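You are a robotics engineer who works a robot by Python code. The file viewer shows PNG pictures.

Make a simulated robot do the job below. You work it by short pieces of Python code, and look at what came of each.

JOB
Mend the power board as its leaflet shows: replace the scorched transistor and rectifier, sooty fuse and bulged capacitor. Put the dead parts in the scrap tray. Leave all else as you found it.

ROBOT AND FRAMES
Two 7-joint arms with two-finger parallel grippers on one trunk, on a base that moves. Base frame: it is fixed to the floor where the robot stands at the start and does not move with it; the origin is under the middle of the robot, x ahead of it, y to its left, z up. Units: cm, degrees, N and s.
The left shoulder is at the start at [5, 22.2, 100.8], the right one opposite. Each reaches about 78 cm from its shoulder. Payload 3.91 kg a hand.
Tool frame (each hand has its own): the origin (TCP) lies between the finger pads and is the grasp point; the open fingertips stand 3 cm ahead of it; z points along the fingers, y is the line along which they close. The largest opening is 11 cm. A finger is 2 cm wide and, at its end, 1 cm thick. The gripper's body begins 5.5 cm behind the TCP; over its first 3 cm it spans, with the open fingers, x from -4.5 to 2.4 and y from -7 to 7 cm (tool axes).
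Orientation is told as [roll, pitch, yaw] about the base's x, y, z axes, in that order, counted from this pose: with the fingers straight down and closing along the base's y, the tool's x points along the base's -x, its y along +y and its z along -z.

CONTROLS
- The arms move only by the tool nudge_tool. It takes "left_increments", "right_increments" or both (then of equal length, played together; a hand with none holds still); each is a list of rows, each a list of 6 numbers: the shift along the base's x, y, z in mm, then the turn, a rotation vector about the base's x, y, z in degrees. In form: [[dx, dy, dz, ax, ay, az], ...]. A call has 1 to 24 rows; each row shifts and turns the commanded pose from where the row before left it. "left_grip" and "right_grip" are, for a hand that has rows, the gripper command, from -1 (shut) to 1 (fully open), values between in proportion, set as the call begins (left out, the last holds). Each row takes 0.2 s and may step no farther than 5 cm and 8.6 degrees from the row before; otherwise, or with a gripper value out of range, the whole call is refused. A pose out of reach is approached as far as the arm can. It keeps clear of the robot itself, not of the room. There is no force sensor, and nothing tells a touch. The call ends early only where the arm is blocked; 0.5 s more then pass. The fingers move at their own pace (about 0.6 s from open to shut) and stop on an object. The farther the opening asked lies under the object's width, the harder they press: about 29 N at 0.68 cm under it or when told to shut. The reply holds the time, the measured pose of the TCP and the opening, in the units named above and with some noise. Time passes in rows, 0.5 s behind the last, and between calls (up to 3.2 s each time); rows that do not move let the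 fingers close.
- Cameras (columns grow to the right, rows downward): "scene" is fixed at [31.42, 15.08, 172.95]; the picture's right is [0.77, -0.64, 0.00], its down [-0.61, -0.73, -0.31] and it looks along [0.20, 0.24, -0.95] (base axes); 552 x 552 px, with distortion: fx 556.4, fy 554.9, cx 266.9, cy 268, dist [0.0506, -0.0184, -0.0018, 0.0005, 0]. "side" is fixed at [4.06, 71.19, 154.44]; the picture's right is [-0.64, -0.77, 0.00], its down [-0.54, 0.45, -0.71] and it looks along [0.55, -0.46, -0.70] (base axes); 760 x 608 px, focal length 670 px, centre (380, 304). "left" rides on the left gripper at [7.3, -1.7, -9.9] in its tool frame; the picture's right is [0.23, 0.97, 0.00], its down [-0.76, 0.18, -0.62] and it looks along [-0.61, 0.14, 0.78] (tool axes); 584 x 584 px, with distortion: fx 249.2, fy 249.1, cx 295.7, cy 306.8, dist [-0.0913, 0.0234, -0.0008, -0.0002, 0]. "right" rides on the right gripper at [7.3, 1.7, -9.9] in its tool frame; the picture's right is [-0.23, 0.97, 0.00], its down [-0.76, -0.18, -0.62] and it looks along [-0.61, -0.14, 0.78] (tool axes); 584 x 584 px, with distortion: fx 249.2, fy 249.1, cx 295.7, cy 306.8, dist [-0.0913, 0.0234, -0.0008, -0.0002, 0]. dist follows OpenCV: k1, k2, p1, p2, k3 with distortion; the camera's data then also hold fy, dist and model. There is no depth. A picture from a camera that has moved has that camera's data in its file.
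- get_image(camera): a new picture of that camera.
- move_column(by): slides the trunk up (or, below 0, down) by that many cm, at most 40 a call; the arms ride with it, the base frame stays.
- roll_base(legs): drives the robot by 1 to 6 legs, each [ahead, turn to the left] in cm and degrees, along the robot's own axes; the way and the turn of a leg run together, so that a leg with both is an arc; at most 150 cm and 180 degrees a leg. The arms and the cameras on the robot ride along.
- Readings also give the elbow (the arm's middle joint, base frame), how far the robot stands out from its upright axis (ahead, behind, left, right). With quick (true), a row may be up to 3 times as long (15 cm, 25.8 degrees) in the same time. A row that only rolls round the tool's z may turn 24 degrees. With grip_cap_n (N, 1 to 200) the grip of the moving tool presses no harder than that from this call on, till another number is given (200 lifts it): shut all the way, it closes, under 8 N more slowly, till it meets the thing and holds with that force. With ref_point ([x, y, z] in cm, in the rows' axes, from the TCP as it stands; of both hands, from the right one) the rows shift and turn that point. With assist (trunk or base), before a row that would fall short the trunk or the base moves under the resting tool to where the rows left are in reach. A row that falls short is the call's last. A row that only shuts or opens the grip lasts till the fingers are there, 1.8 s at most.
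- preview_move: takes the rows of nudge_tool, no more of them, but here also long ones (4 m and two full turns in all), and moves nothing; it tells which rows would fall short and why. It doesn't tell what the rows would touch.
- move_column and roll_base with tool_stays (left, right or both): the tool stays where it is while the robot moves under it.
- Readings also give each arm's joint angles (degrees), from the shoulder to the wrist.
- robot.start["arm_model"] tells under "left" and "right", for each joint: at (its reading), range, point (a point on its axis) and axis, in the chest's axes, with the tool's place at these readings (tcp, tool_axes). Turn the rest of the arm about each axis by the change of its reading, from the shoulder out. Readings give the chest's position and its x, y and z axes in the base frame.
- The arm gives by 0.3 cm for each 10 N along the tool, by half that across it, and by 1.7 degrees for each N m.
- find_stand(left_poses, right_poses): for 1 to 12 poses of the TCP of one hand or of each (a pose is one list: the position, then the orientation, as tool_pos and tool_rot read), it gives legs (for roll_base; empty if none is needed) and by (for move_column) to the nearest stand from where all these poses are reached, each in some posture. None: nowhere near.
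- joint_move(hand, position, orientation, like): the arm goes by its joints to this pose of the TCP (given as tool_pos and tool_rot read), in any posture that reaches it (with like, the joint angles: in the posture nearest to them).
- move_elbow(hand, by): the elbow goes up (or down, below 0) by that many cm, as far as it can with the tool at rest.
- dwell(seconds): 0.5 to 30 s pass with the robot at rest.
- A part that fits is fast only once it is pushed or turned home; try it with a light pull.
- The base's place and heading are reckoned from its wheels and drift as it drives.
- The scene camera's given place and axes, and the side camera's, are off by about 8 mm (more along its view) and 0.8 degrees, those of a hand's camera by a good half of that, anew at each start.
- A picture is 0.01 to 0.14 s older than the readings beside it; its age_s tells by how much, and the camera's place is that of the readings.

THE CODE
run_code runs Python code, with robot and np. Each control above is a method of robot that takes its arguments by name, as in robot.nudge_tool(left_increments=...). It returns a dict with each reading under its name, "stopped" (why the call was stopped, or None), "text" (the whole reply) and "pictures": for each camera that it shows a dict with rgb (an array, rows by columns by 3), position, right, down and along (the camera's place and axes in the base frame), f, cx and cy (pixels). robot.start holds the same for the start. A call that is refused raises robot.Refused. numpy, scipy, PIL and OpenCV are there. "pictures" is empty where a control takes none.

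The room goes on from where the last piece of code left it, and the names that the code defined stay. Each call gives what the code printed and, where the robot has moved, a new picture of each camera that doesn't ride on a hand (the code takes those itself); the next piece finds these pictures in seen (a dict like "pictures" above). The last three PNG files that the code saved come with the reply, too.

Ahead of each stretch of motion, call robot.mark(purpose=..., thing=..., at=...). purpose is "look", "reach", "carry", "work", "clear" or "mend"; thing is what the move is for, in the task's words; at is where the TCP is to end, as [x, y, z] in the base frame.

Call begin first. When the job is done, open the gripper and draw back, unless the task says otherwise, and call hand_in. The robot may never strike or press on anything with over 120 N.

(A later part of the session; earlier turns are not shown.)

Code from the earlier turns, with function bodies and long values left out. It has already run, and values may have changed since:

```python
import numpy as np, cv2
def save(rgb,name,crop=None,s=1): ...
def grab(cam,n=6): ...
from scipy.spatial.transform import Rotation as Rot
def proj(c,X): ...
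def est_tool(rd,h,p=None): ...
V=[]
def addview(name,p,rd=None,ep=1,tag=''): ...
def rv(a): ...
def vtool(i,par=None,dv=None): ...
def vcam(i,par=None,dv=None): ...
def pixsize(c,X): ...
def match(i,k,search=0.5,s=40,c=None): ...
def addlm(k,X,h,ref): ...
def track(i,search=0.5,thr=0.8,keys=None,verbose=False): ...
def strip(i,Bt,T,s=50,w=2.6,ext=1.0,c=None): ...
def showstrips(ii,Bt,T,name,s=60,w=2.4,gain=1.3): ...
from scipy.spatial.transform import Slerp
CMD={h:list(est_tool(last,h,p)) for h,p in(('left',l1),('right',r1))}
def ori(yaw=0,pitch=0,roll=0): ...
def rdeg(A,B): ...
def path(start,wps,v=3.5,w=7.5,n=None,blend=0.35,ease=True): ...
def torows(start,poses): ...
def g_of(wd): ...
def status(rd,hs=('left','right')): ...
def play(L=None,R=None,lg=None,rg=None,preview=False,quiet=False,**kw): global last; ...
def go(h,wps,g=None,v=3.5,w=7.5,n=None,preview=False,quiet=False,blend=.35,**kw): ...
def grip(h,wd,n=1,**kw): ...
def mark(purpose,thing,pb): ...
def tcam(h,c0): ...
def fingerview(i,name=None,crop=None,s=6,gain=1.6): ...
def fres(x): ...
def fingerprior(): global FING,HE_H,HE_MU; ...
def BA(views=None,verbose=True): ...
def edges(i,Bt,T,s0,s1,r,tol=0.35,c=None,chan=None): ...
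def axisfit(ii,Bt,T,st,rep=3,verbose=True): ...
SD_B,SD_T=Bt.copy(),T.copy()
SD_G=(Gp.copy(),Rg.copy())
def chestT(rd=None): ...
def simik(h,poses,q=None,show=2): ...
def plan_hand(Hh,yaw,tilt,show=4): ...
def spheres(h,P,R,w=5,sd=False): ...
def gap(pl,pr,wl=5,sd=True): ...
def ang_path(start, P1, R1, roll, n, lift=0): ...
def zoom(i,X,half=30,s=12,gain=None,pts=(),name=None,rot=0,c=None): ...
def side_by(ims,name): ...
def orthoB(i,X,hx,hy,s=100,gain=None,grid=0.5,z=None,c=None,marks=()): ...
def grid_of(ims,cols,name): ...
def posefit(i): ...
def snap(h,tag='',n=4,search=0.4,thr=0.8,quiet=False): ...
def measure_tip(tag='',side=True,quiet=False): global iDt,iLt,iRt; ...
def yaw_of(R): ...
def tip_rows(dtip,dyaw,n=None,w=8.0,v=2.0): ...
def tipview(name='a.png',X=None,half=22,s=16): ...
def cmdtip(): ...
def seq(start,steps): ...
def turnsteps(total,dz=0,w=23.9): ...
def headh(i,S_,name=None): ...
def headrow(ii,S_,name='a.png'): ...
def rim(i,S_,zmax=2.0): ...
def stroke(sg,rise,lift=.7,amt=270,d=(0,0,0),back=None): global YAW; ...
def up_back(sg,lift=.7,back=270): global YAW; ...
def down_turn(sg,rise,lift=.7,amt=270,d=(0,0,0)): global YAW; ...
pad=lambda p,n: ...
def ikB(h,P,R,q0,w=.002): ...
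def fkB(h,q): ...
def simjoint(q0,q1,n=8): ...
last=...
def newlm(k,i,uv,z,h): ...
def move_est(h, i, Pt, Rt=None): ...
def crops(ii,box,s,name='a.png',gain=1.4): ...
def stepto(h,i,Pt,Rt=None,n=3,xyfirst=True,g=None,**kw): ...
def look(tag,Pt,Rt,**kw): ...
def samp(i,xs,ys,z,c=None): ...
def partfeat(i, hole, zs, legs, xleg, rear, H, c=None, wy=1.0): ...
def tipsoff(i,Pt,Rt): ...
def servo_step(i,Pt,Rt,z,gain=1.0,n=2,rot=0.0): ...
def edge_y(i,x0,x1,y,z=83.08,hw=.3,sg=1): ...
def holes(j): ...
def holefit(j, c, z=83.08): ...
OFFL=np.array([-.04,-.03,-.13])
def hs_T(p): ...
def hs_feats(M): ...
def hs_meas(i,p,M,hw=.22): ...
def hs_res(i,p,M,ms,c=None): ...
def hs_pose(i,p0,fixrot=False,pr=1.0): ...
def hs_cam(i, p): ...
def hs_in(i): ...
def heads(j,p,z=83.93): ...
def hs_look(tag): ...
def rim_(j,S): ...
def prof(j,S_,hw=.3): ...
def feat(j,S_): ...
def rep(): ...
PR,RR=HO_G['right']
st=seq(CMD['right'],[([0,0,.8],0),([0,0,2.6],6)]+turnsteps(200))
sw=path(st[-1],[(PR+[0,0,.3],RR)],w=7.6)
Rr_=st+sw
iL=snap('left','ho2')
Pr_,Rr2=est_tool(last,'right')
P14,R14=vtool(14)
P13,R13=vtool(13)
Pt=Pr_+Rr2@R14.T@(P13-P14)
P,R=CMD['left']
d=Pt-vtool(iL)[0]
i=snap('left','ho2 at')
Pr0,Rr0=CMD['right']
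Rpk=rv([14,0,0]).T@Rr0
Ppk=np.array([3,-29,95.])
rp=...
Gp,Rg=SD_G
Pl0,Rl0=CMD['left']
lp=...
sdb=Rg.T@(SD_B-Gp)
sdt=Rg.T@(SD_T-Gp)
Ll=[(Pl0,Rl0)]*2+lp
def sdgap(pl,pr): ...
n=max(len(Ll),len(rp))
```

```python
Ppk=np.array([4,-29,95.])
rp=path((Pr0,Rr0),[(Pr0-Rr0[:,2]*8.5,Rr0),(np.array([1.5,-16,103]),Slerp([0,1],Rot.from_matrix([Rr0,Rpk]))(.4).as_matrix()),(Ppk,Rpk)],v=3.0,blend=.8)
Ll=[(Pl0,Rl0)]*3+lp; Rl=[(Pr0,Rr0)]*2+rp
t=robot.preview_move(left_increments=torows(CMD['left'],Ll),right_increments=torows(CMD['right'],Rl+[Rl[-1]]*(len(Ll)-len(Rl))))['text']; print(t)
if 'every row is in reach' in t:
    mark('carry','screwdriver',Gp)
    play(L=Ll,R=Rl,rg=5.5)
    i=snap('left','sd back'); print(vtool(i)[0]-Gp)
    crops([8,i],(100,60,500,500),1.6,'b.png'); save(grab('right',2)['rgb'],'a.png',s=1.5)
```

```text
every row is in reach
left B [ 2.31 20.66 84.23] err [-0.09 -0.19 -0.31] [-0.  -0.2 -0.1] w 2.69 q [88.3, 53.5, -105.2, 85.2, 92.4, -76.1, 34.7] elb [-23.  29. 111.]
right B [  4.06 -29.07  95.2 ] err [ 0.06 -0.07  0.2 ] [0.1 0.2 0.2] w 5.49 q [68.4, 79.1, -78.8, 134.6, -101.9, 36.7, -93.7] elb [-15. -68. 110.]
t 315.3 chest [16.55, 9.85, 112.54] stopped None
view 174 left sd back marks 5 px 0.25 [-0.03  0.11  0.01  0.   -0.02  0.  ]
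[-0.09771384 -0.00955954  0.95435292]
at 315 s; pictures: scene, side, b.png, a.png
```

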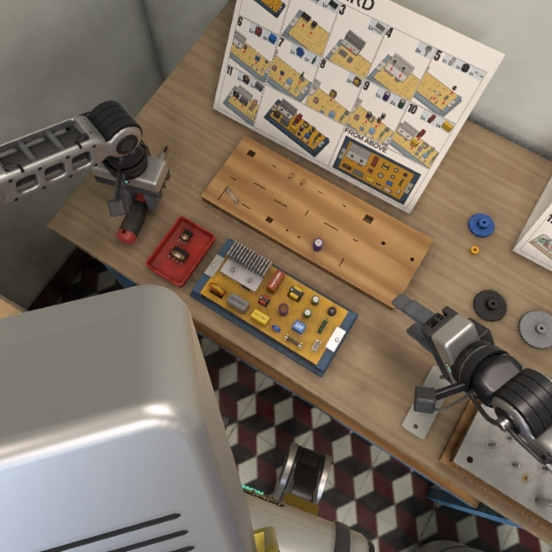

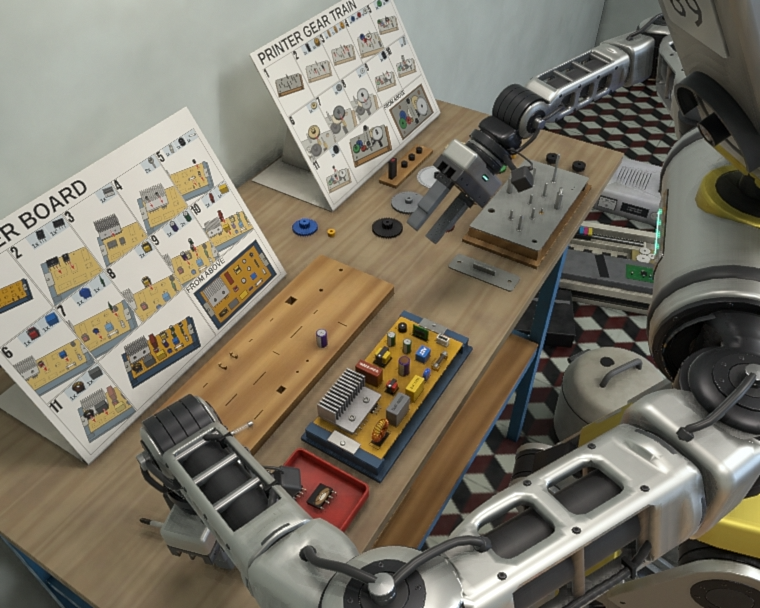

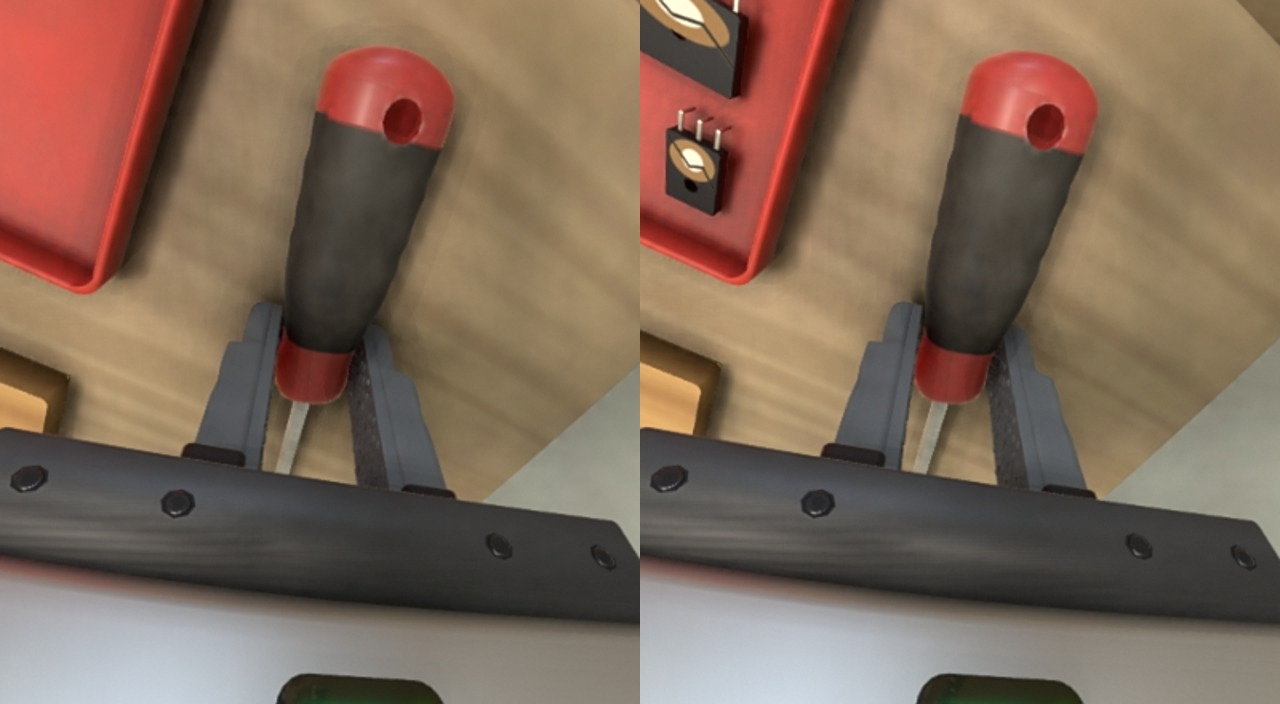

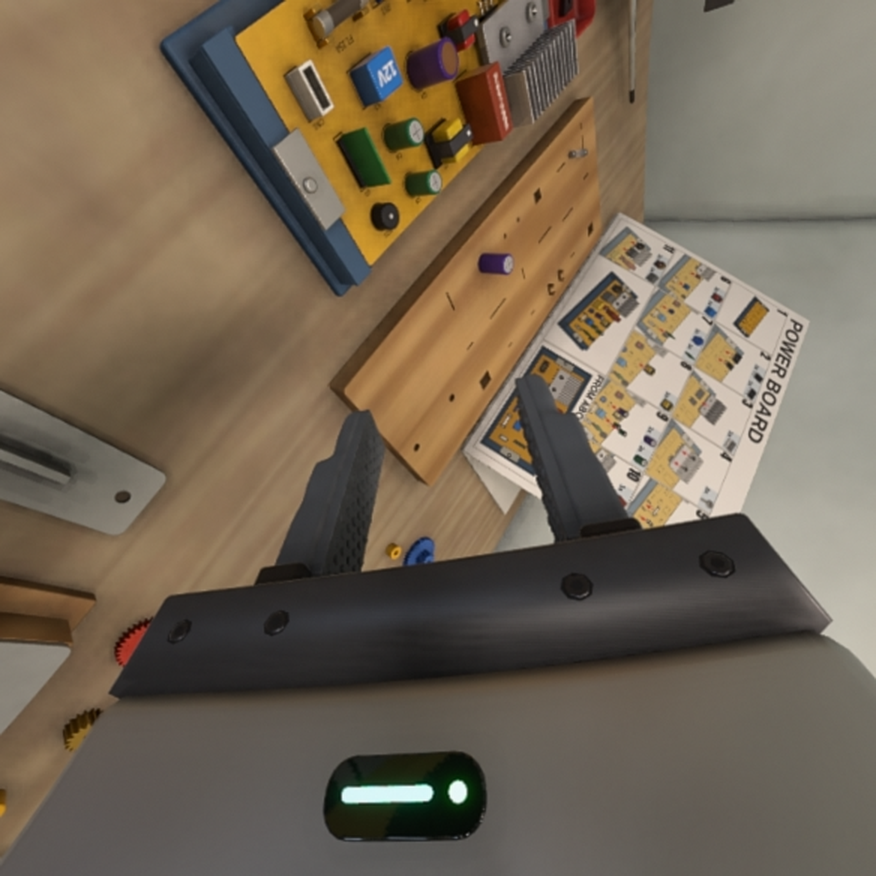

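```python
XF=np.array([-5.1,-15,83.2])
cand=[]
for j,v in enumerate(V):
    if v['cam'] in('left','right') and v['ep']==1:
        c=vcam(j); q=(XF-c['C'])@c['R']
        if q[2]>0:
            u=proj(c,XF)[0]
            if 15<u[0]<570 and 15<u[1]<400: cand.append((round(float(np.linalg.norm(q)),1),j,v['cam'],c['C'].round(0).tolist(),u.round(0).tolist()))
for c_ in sorted(cand)[:22]: print(c_)
```

```text
(16.1, 89, 'left', [-8.0, -5.0, 95.0], [62.0, 144.0])
(16.1, 90, 'left', [-8.0, -5.0, 95.0], [61.0, 144.0])
(16.1, 119, 'left', [-8.0, -5.0, 96.0], [65.0, 144.0])
(16.4, 88, 'left', [-8.0, -5.0, 96.0], [76.0, 145.0])
(16.4, 118, 'left', [-8.0, -5.0, 96.0], [70.0, 143.0])
(16.7, 117, 'left', [-8.0, -5.0, 96.0], [77.0, 143.0])
(16.9, 91, 'left', [-8.0, -5.0, 97.0], [83.0, 144.0])
(16.9, 116, 'left', [-8.0, -5.0, 97.0], [80.0, 143.0])
(17.3, 115, 'left', [-8.0, -5.0, 97.0], [87.0, 142.0])
(17.4, 87, 'left', [-8.0, -5.0, 97.0], [87.0, 147.0])
(18.1, 123, 'left', [-8.0, -3.0, 96.0], [22.0, 119.0])
(18.1, 126, 'left', [-8.0, -3.0, 97.0], [30.0, 121.0])
(19.5, 120, 'left', [-8.0, -5.0, 100.0], [120.0, 137.0])
(27.4, 62, 'right', [-4.0, -10.0, 110.0], [287.0, 44.0])
(27.6, 144, 'right', [-4.0, -10.0, 110.0], [281.0, 45.0])
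(28.1, 59, 'right', [1.0, -11.0, 110.0], [368.0, 72.0])
(28.4, 141, 'right', [-4.0, -10.0, 111.0], [284.0, 46.0])
(29.2, 169, 'right', [3.0, -7.0, 110.0], [423.0, 55.0])
(30.5, 155, 'right', [7.0, -7.0, 110.0], [415.0, 195.0])
(30.5, 158, 'right', [6.0, -7.0, 110.0], [415.0, 195.0])
(30.6, 151, 'right', [6.0, -7.0, 110.0], [415.0, 193.0])
(30.6, 153, 'right', [7.0, -7.0, 110.0], [416.0, 194.0])
at 315 s; pictures: none, as the robot has not moved
```

```python
iRp=snap('right','parked',n=6)
grid_of([orthoB(j,XF,1.6,3.2,s=105,z=83.2) for j in(90,120,144,155,iRp,170)],2,'a.png')
XN=np.array([11.6,8,82.07])
grid_of([orthoB(j,XN,2.2,2.6,s=100,z=82.07) for j in(111,112,170,9,98,114)],3,'b.png')
for j in(111,112,170,9,98,114): print(j,vcam(j)['C'].round(1))
side_by([zoom(90,XF,50,7),zoom(iRp,XF,50,7)],'c.png')
```

```text
view 175 right parked marks 23 px 0.12 [-0.04 -0.03  0.05  0.07 -0.1  -0.03]
111 [ 8.9  8.  95.5]
112 [ 8.9  8.1 94.8]
170 [  5.1   5.2 119.1]
9 [  4.3   2.7 113.9]
98 [ 9.1 -1.7 95.9]
114 [ 8.9  8.2 96.2]
at 315 s; pictures: a.png, b.png, c.png
```

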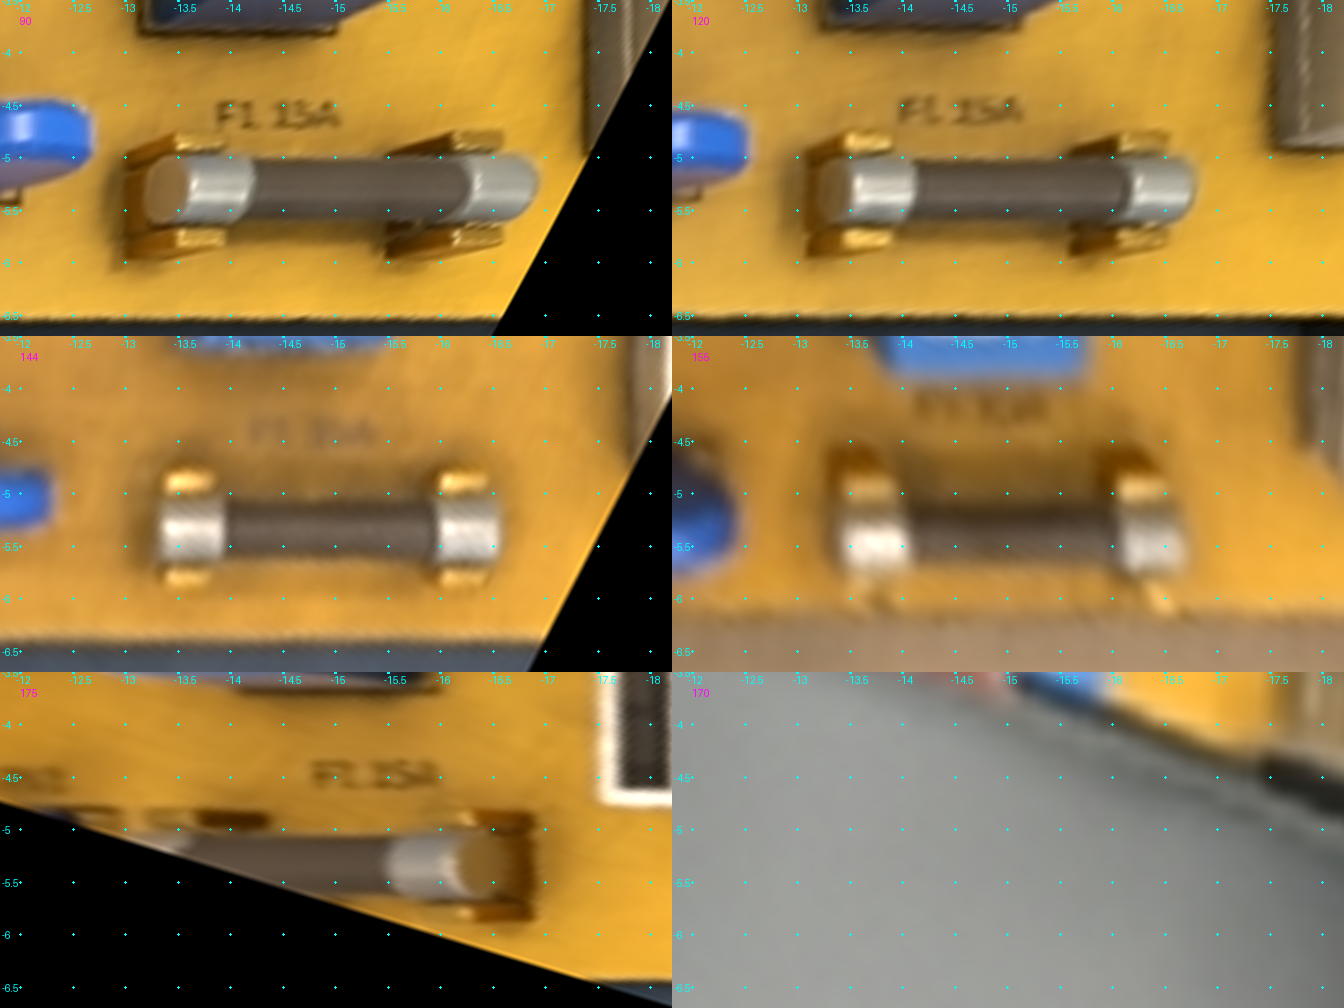

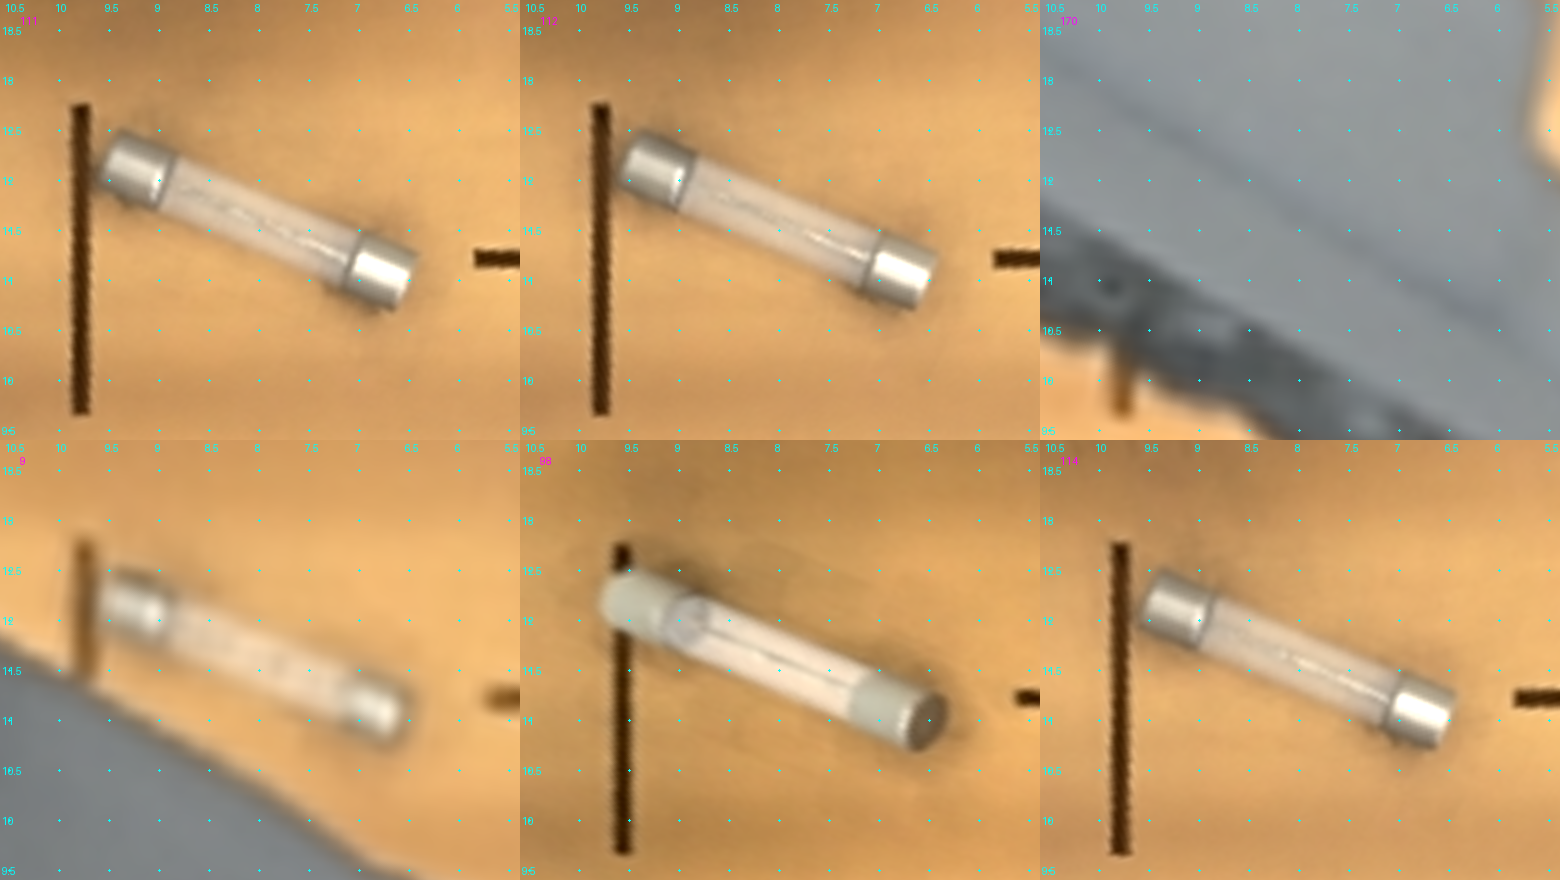

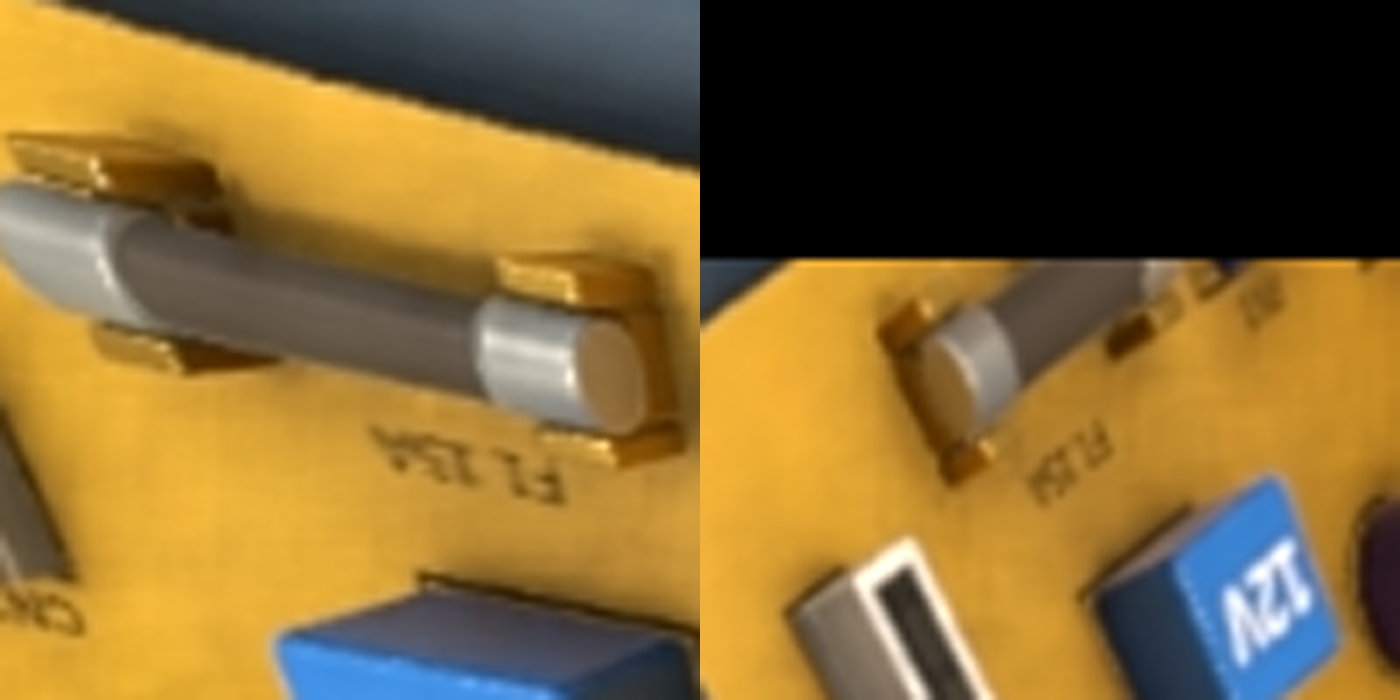

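```python
grid_of([orthoB(j,np.array([-4.9,-15,83.3]),1.5,2.4,s=135,z=z,grid=.25) for j,z in((90,83.3),(144,83.3),(155,83.3),(iRp,83.3),(90,82.62),(144,84.05))],2,'a.png')
grid_of([orthoB(j,np.array([-1.7,10,80.5]),6.2,4.6,s=60,z=80.5,grid=1) for j in(170,174)],2,'b.png')
for j in(90,144,155,iRp): print(j,vcam(j)['C'].round(2))
```

```text
90 [-8.18 -5.06 95.44]
144 [ -4.07 -10.25 110.39]
155 [  6.57  -6.7  110.08]
175 [ -5.77 -32.15 102.14]
at 315 s; pictures: a.png, b.png
```

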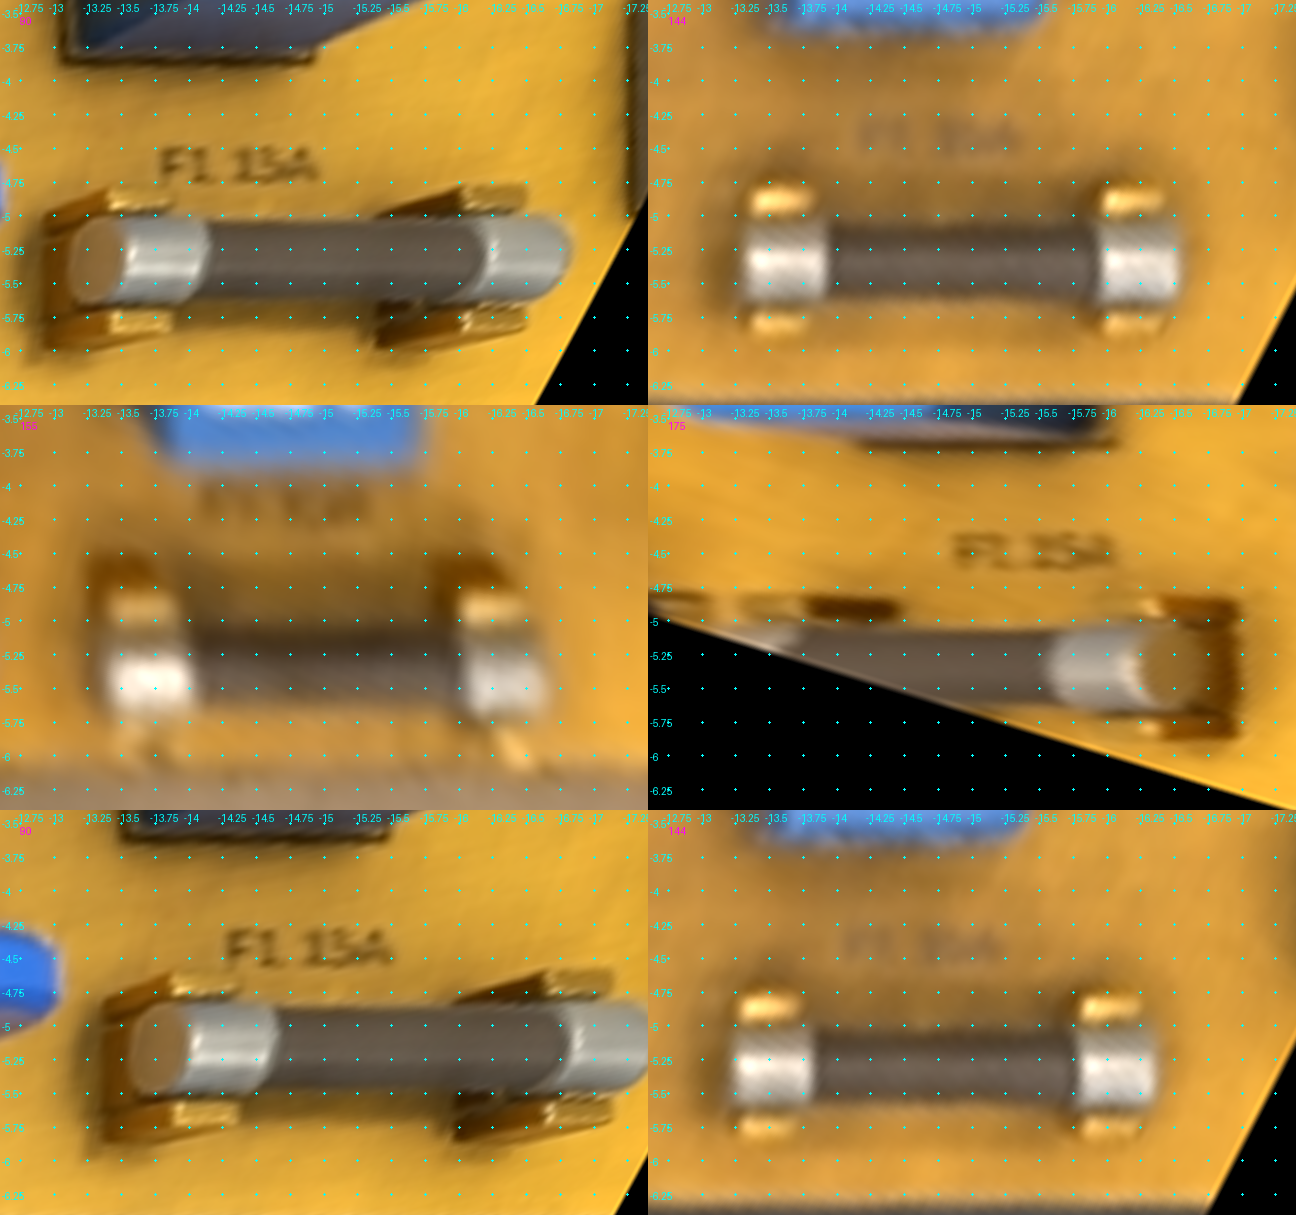

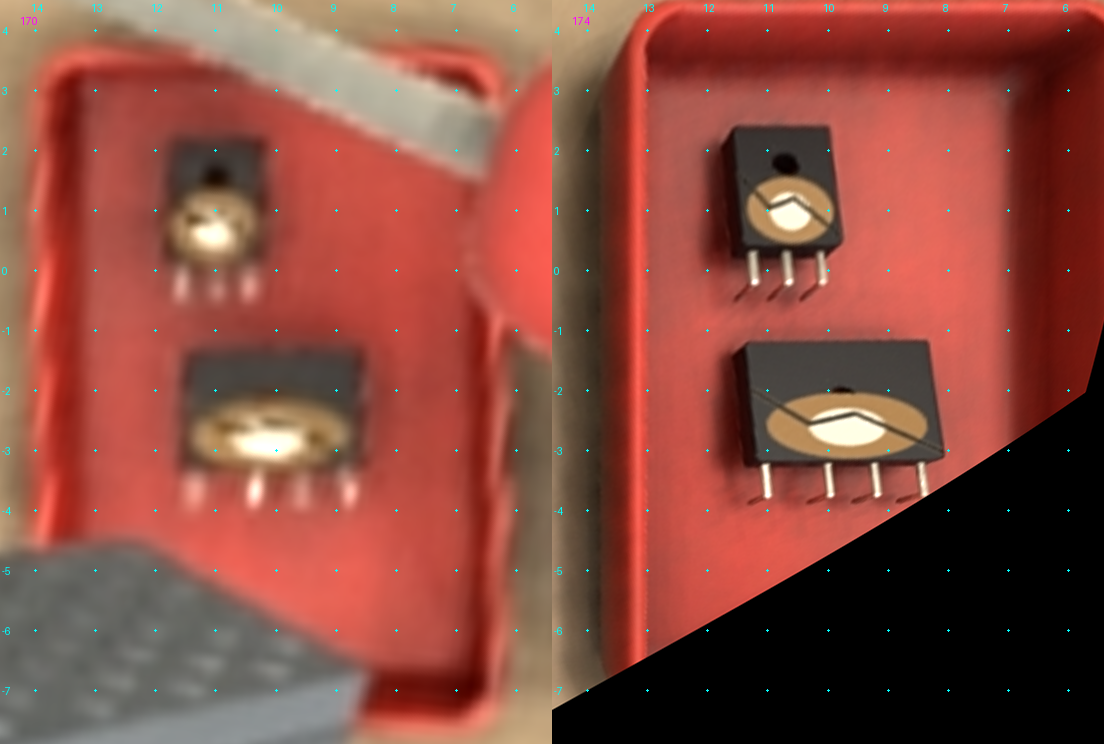

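```python
P,R=CMD['left']; d=np.array([.06,-.03,-.97])
play(L=[(P+d*.6,R),(P+d,R)],quiet=True)
i=snap('left','sd down',quiet=True); print(vtool(i)[0]-Gp,(vtool(i)[0]-CMD['left'][0]).round(2))
P,R=CMD['left']; mark('clear','screwdriver',P+[0,0,4])
play(L=[(P,R),(P+[0,0,.3],R),(P+[0,0,2],R),(P+[0,-.3,4.2],R)],lg=5.5,quiet=True)
i2=addview('left',grab('left',3),last,1,'sd left')
FO=np.array([-5.34,-14.875,85.92]); RF=ori(-90)
P,R=CMD['left']
wp=[(P+[-.5,-3,3.3],ori(6)),(np.array([-5,-13,90.8]),ori(-84)),(FO+[0,0,3],RF),(FO+[0,0,1.55]-OFFL,RF)]
p=path((P,R),wp,w=7.8); print(len(p),[round(gap(q,CMD['right'],2),1) for q in p]); simik('left',p,show=4)
t=robot.preview_move(left_increments=torows(CMD['left'],p))['text']; print(t)
crops([7,i2],(100,60,500,500),1.4,'b.png')
if 'every row is in reach' in t and min(gap(q,CMD['right'],2) for q in p)>2:
    mark('reach','sooty fuse',FO)
    play(L=p,lg=1.0)
    i=look('over old fuse',FO,RF); crops([i],(180,130,440,380),4,'a.png')
```

```text
[-0.00102253 -0.04247665  0.12658662] [-0.06 -0.01 -0.2 ]
16 [33.5, 32.0, 29.9, 27.8, 25.8, 24.1, 22.6, 21.1, 19.6, 18.2, 16.4, 14.7, 12.9, 10.3, 8.2, 7.6]
0 [  94.   55. -103.   90.   94.  -82.   35.] 0.0 elb [-24.  29. 113.]
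4 [  96.   51. -101.  106.   92.  -83.   26.] 0.0 elb [-22.  28. 114.]
8 [  96.   40. -100.  114.   91.  -82.   16.] 0.0 elb [-18.  24. 114.]
12 [ 95.  24. -99. 115.  91. -82.   4.] 0.0 elb [-12.  18. 114.]
15 [  91.   14. -101.  111.   87.  -80.   -5.] 0.0 elb [-10.  13. 112.]
every row is in reach
left B [ -5.26 -14.79  87.67] err [0.04 0.05 0.07] [ 0.3  0.  -0.1] w 0.92 q [90.4, 13.5, -100.9, 111.0, 86.5, -80.0, -4.6] elb [-10.  13. 112.]
t 321.2 chest [16.51, 9.79, 111.95] stopped None
view 178 left over old fuse marks 13 px 0.2 [-0.01 -0.01 -0.12 -0.08  0.   -0.02]
  tips off [0.054 0.052 1.588] rot [ 0.16 -0.04 -0.06] tcp-cmd [ 0.01  0.01 -0.09] w 0.92 chest z 111.95
at 321 s; pictures: scene, side, b.png, a.png
```

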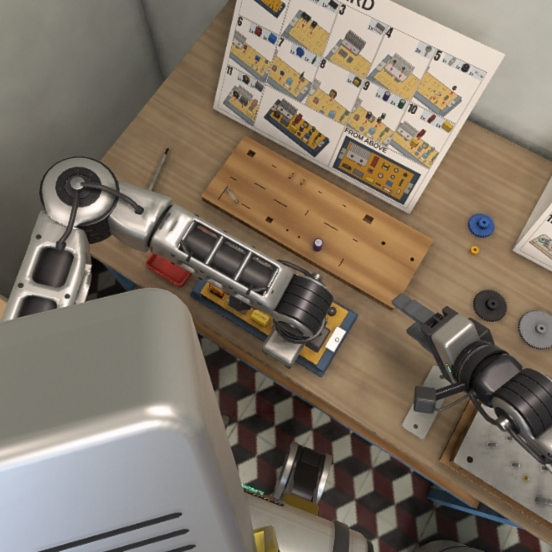

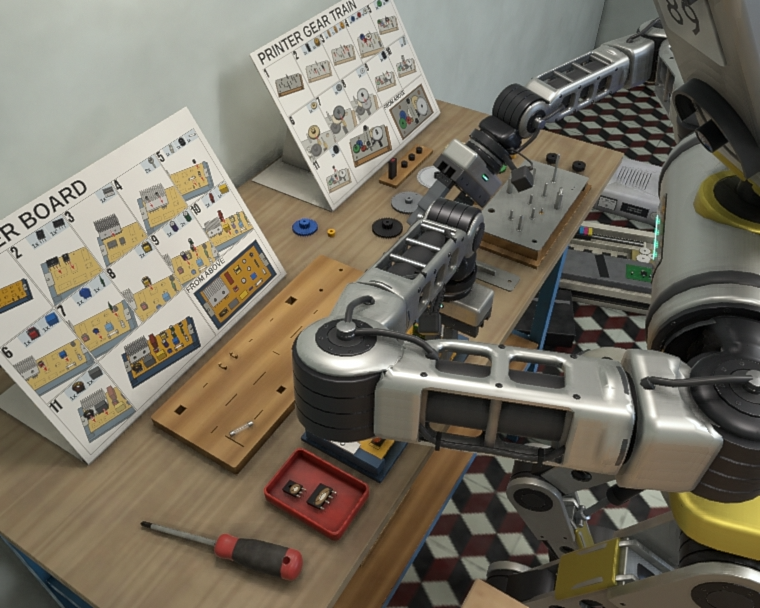

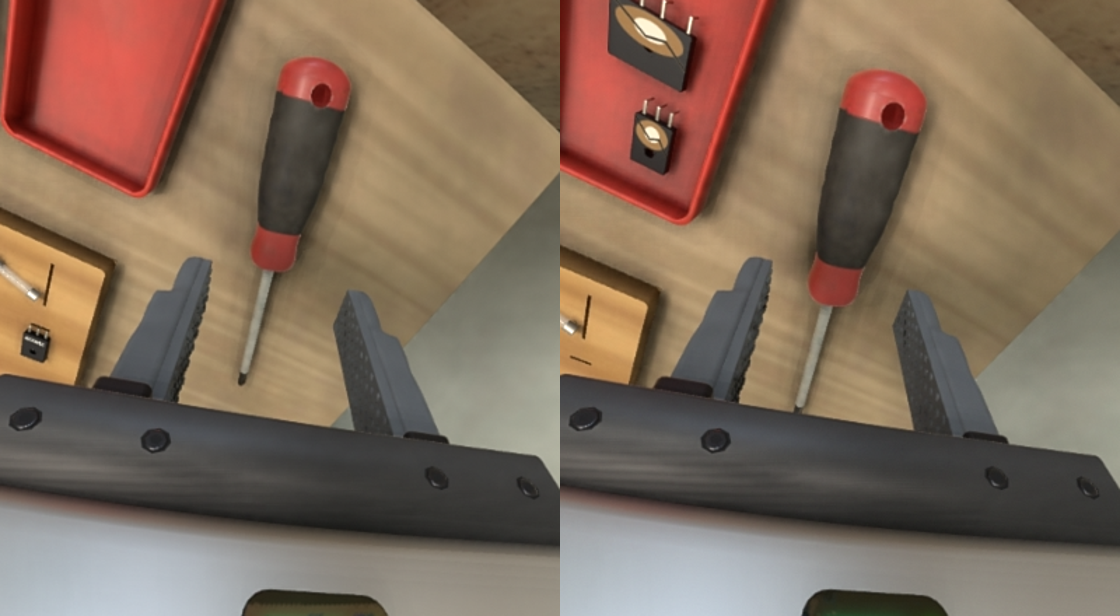

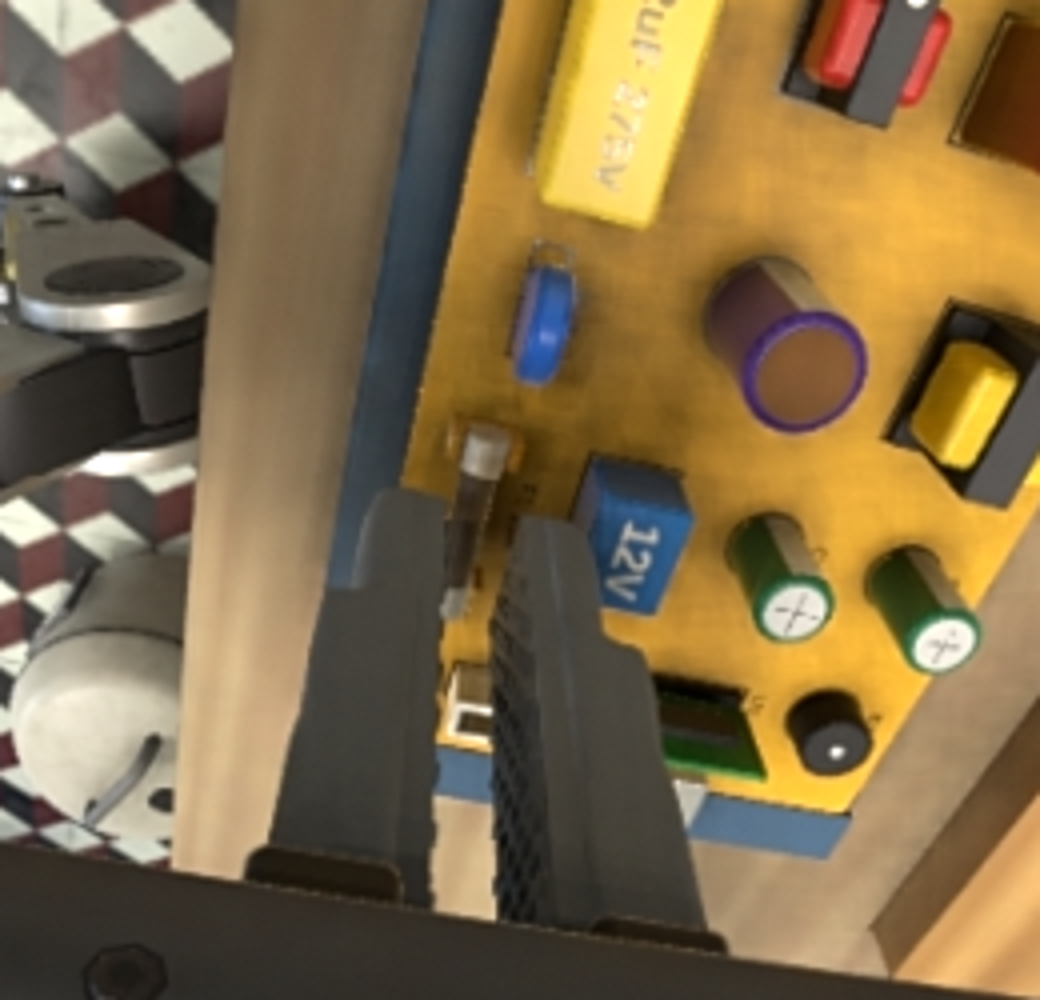

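```python
iF0=i
grid_of([orthoB(iF0,np.array([-4.9,-14.6,83.3]),1.5,2.4,s=135,z=z,grid=.25) for z in(83.33,82.62)]+[orthoB(iF0,np.array([-1.8,-10.9,85.08]),1.5,2.4,s=135,z=z,grid=.25) for z in(85.08,82.62)],2,'a.png')
print(vcam(iF0)['C'])
```

```text
[-6.97019923 -7.56140883 97.38332655]
at 321 s; pictures: a.png
```

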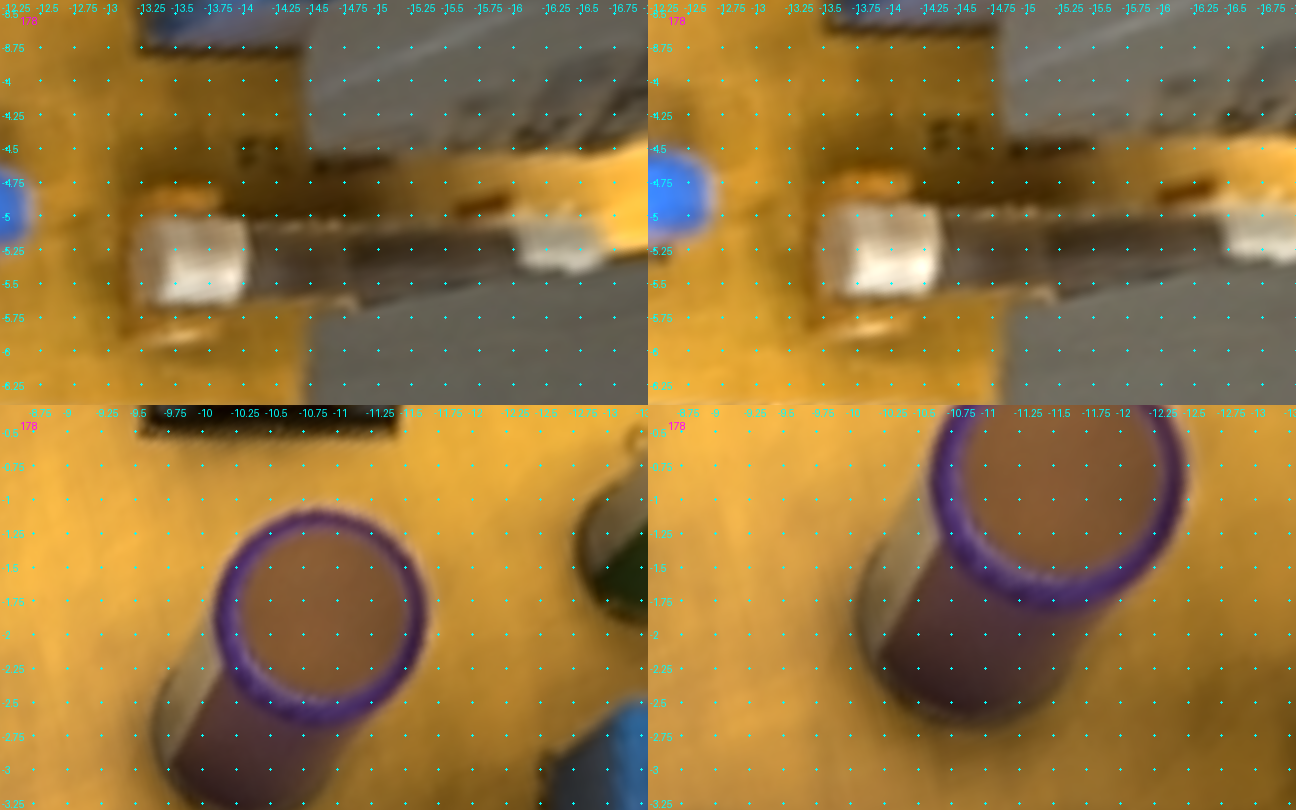

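```python
servo_step(iF0,FO,RF,0.65,gain=.6,n=2)
i=look('old fuse near',FO,RF)
servo_step(i,FO,RF,0.0,gain=.8,n=2)
i=look('old fuse down',FO,RF); e=tipsoff(i,FO,RF)
if abs(e[2])<.12 and abs(e[0])<.1:
    grip('left',0,quiet=True); iF1=look('old fuse gripped',FO,RF)
    crops([i,iF1],(240,200,360,320),6,'a.png',gain=1.8)
else: crops([i],(240,200,360,320),6,'a.png',gain=1.8)
```

```text
view 179 left old fuse near marks 12 px 0.17 [ 0.02 -0.05 -0.03 -0.11 -0.    0.01]
  tips off [-0.048  0.021  0.564] rot [ 0.16 -0.01  0.05] tcp-cmd [-0.06  0.01 -0.18] w 0.92 chest z 111.95
view 180 left old fuse down marks 12 px 0.21 [ 0.04 -0.06 -0.08 -0.07  0.01  0.03]
  tips off [ 0.044 -0.056  0.012] rot [0.05 0.01 0.09] tcp-cmd [-0.   -0.04 -0.17] w 0.92 chest z 111.95
view 181 left old fuse gripped marks 12 px 0.19 [ 0.05 -0.06 -0.07 -0.1  -0.02  0.  ]
  tips off [ 0.014 -0.061  0.019] rot [0.07 0.03 0.07] tcp-cmd [-0.03 -0.05 -0.16] w 0.52 chest z 111.95
at 323 s; pictures: scene, side, a.png
```

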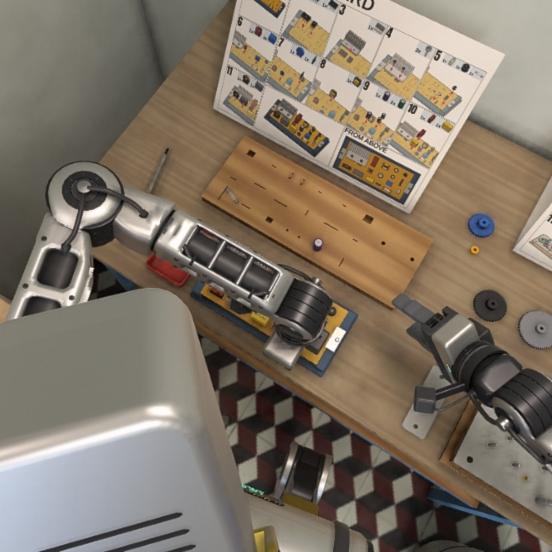

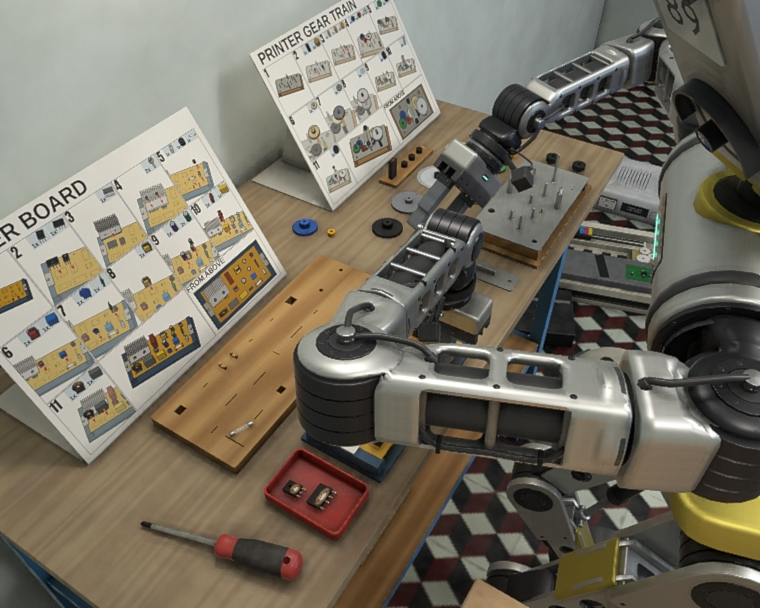

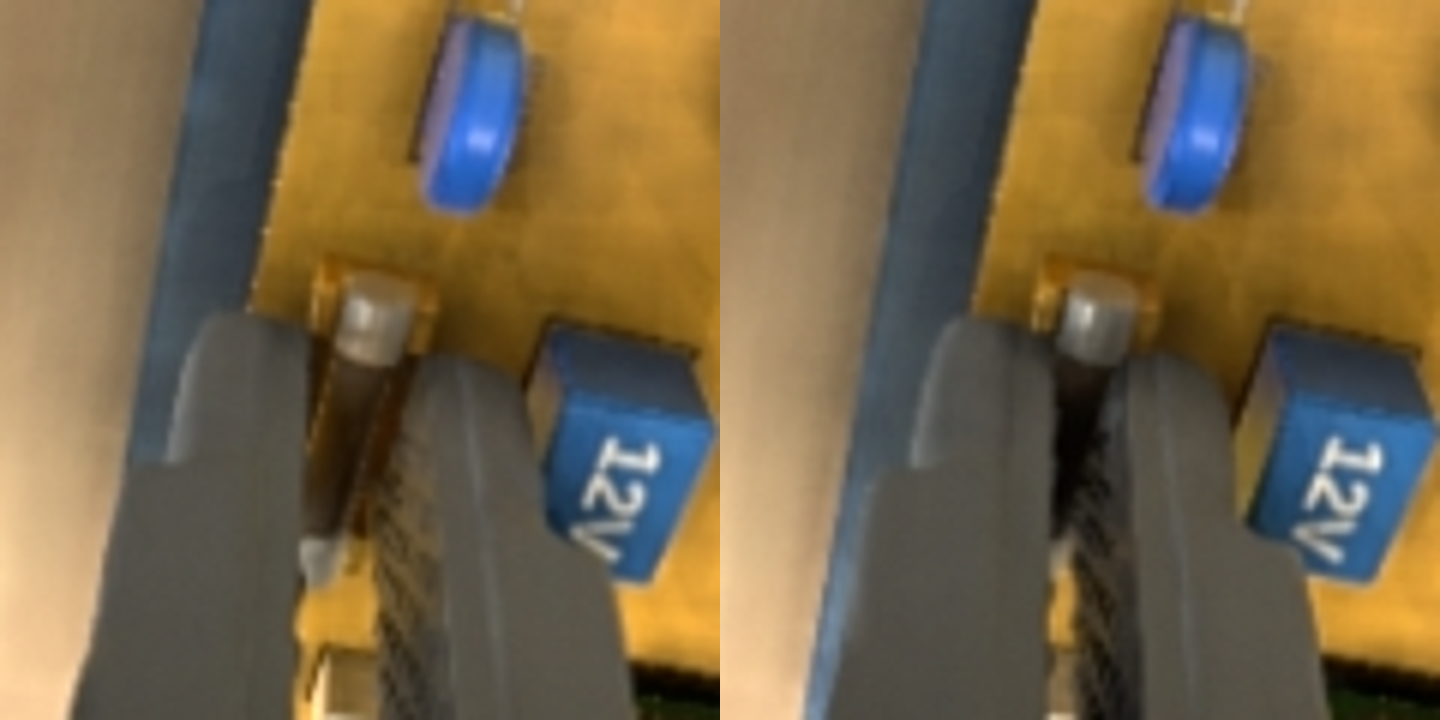

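```python
P,R=CMD['left']; mark('carry','sooty fuse',[1.2,8.6,83.6])
play(L=[(P+[0,0,.2],R)],quiet=True); i=look('old fuse tug',FO,RF)
play(L=[(P+[0,0,z],R) for z in(.5,.9,1.5,2.2)],quiet=True); iF2=look('old fuse out',FO,RF)
crops([iF1,i,iF2],(240,200,360,320),5,'a.png',gain=1.8)
grid_of([orthoB(iF2,np.array([-5.2,-14.6,83.3]),1.2,2.4,s=135,z=z,grid=.25,gain=2) for z in(83.42,82.62)],2,'b.png')
```

```text
view 182 left old fuse tug marks 12 px 0.22 [ 0.04 -0.06 -0.07 -0.09 -0.01 -0.  ]
  tips off [ 0.013 -0.06   0.019] rot [0.07 0.05 0.07] tcp-cmd [-0.03 -0.05 -0.36] w 0.52 chest z 111.94
view 183 left old fuse out marks 13 px 0.18 [-0.04  0.01 -0.08 -0.02 -0.02 -0.02]
  tips off [ 0.001 -0.184  2.184] rot [0.05 0.   0.09] tcp-cmd [-0.04 -0.17 -0.19] w 0.52 chest z 112.31
at 325 s; pictures: scene, side, a.png, b.png
```

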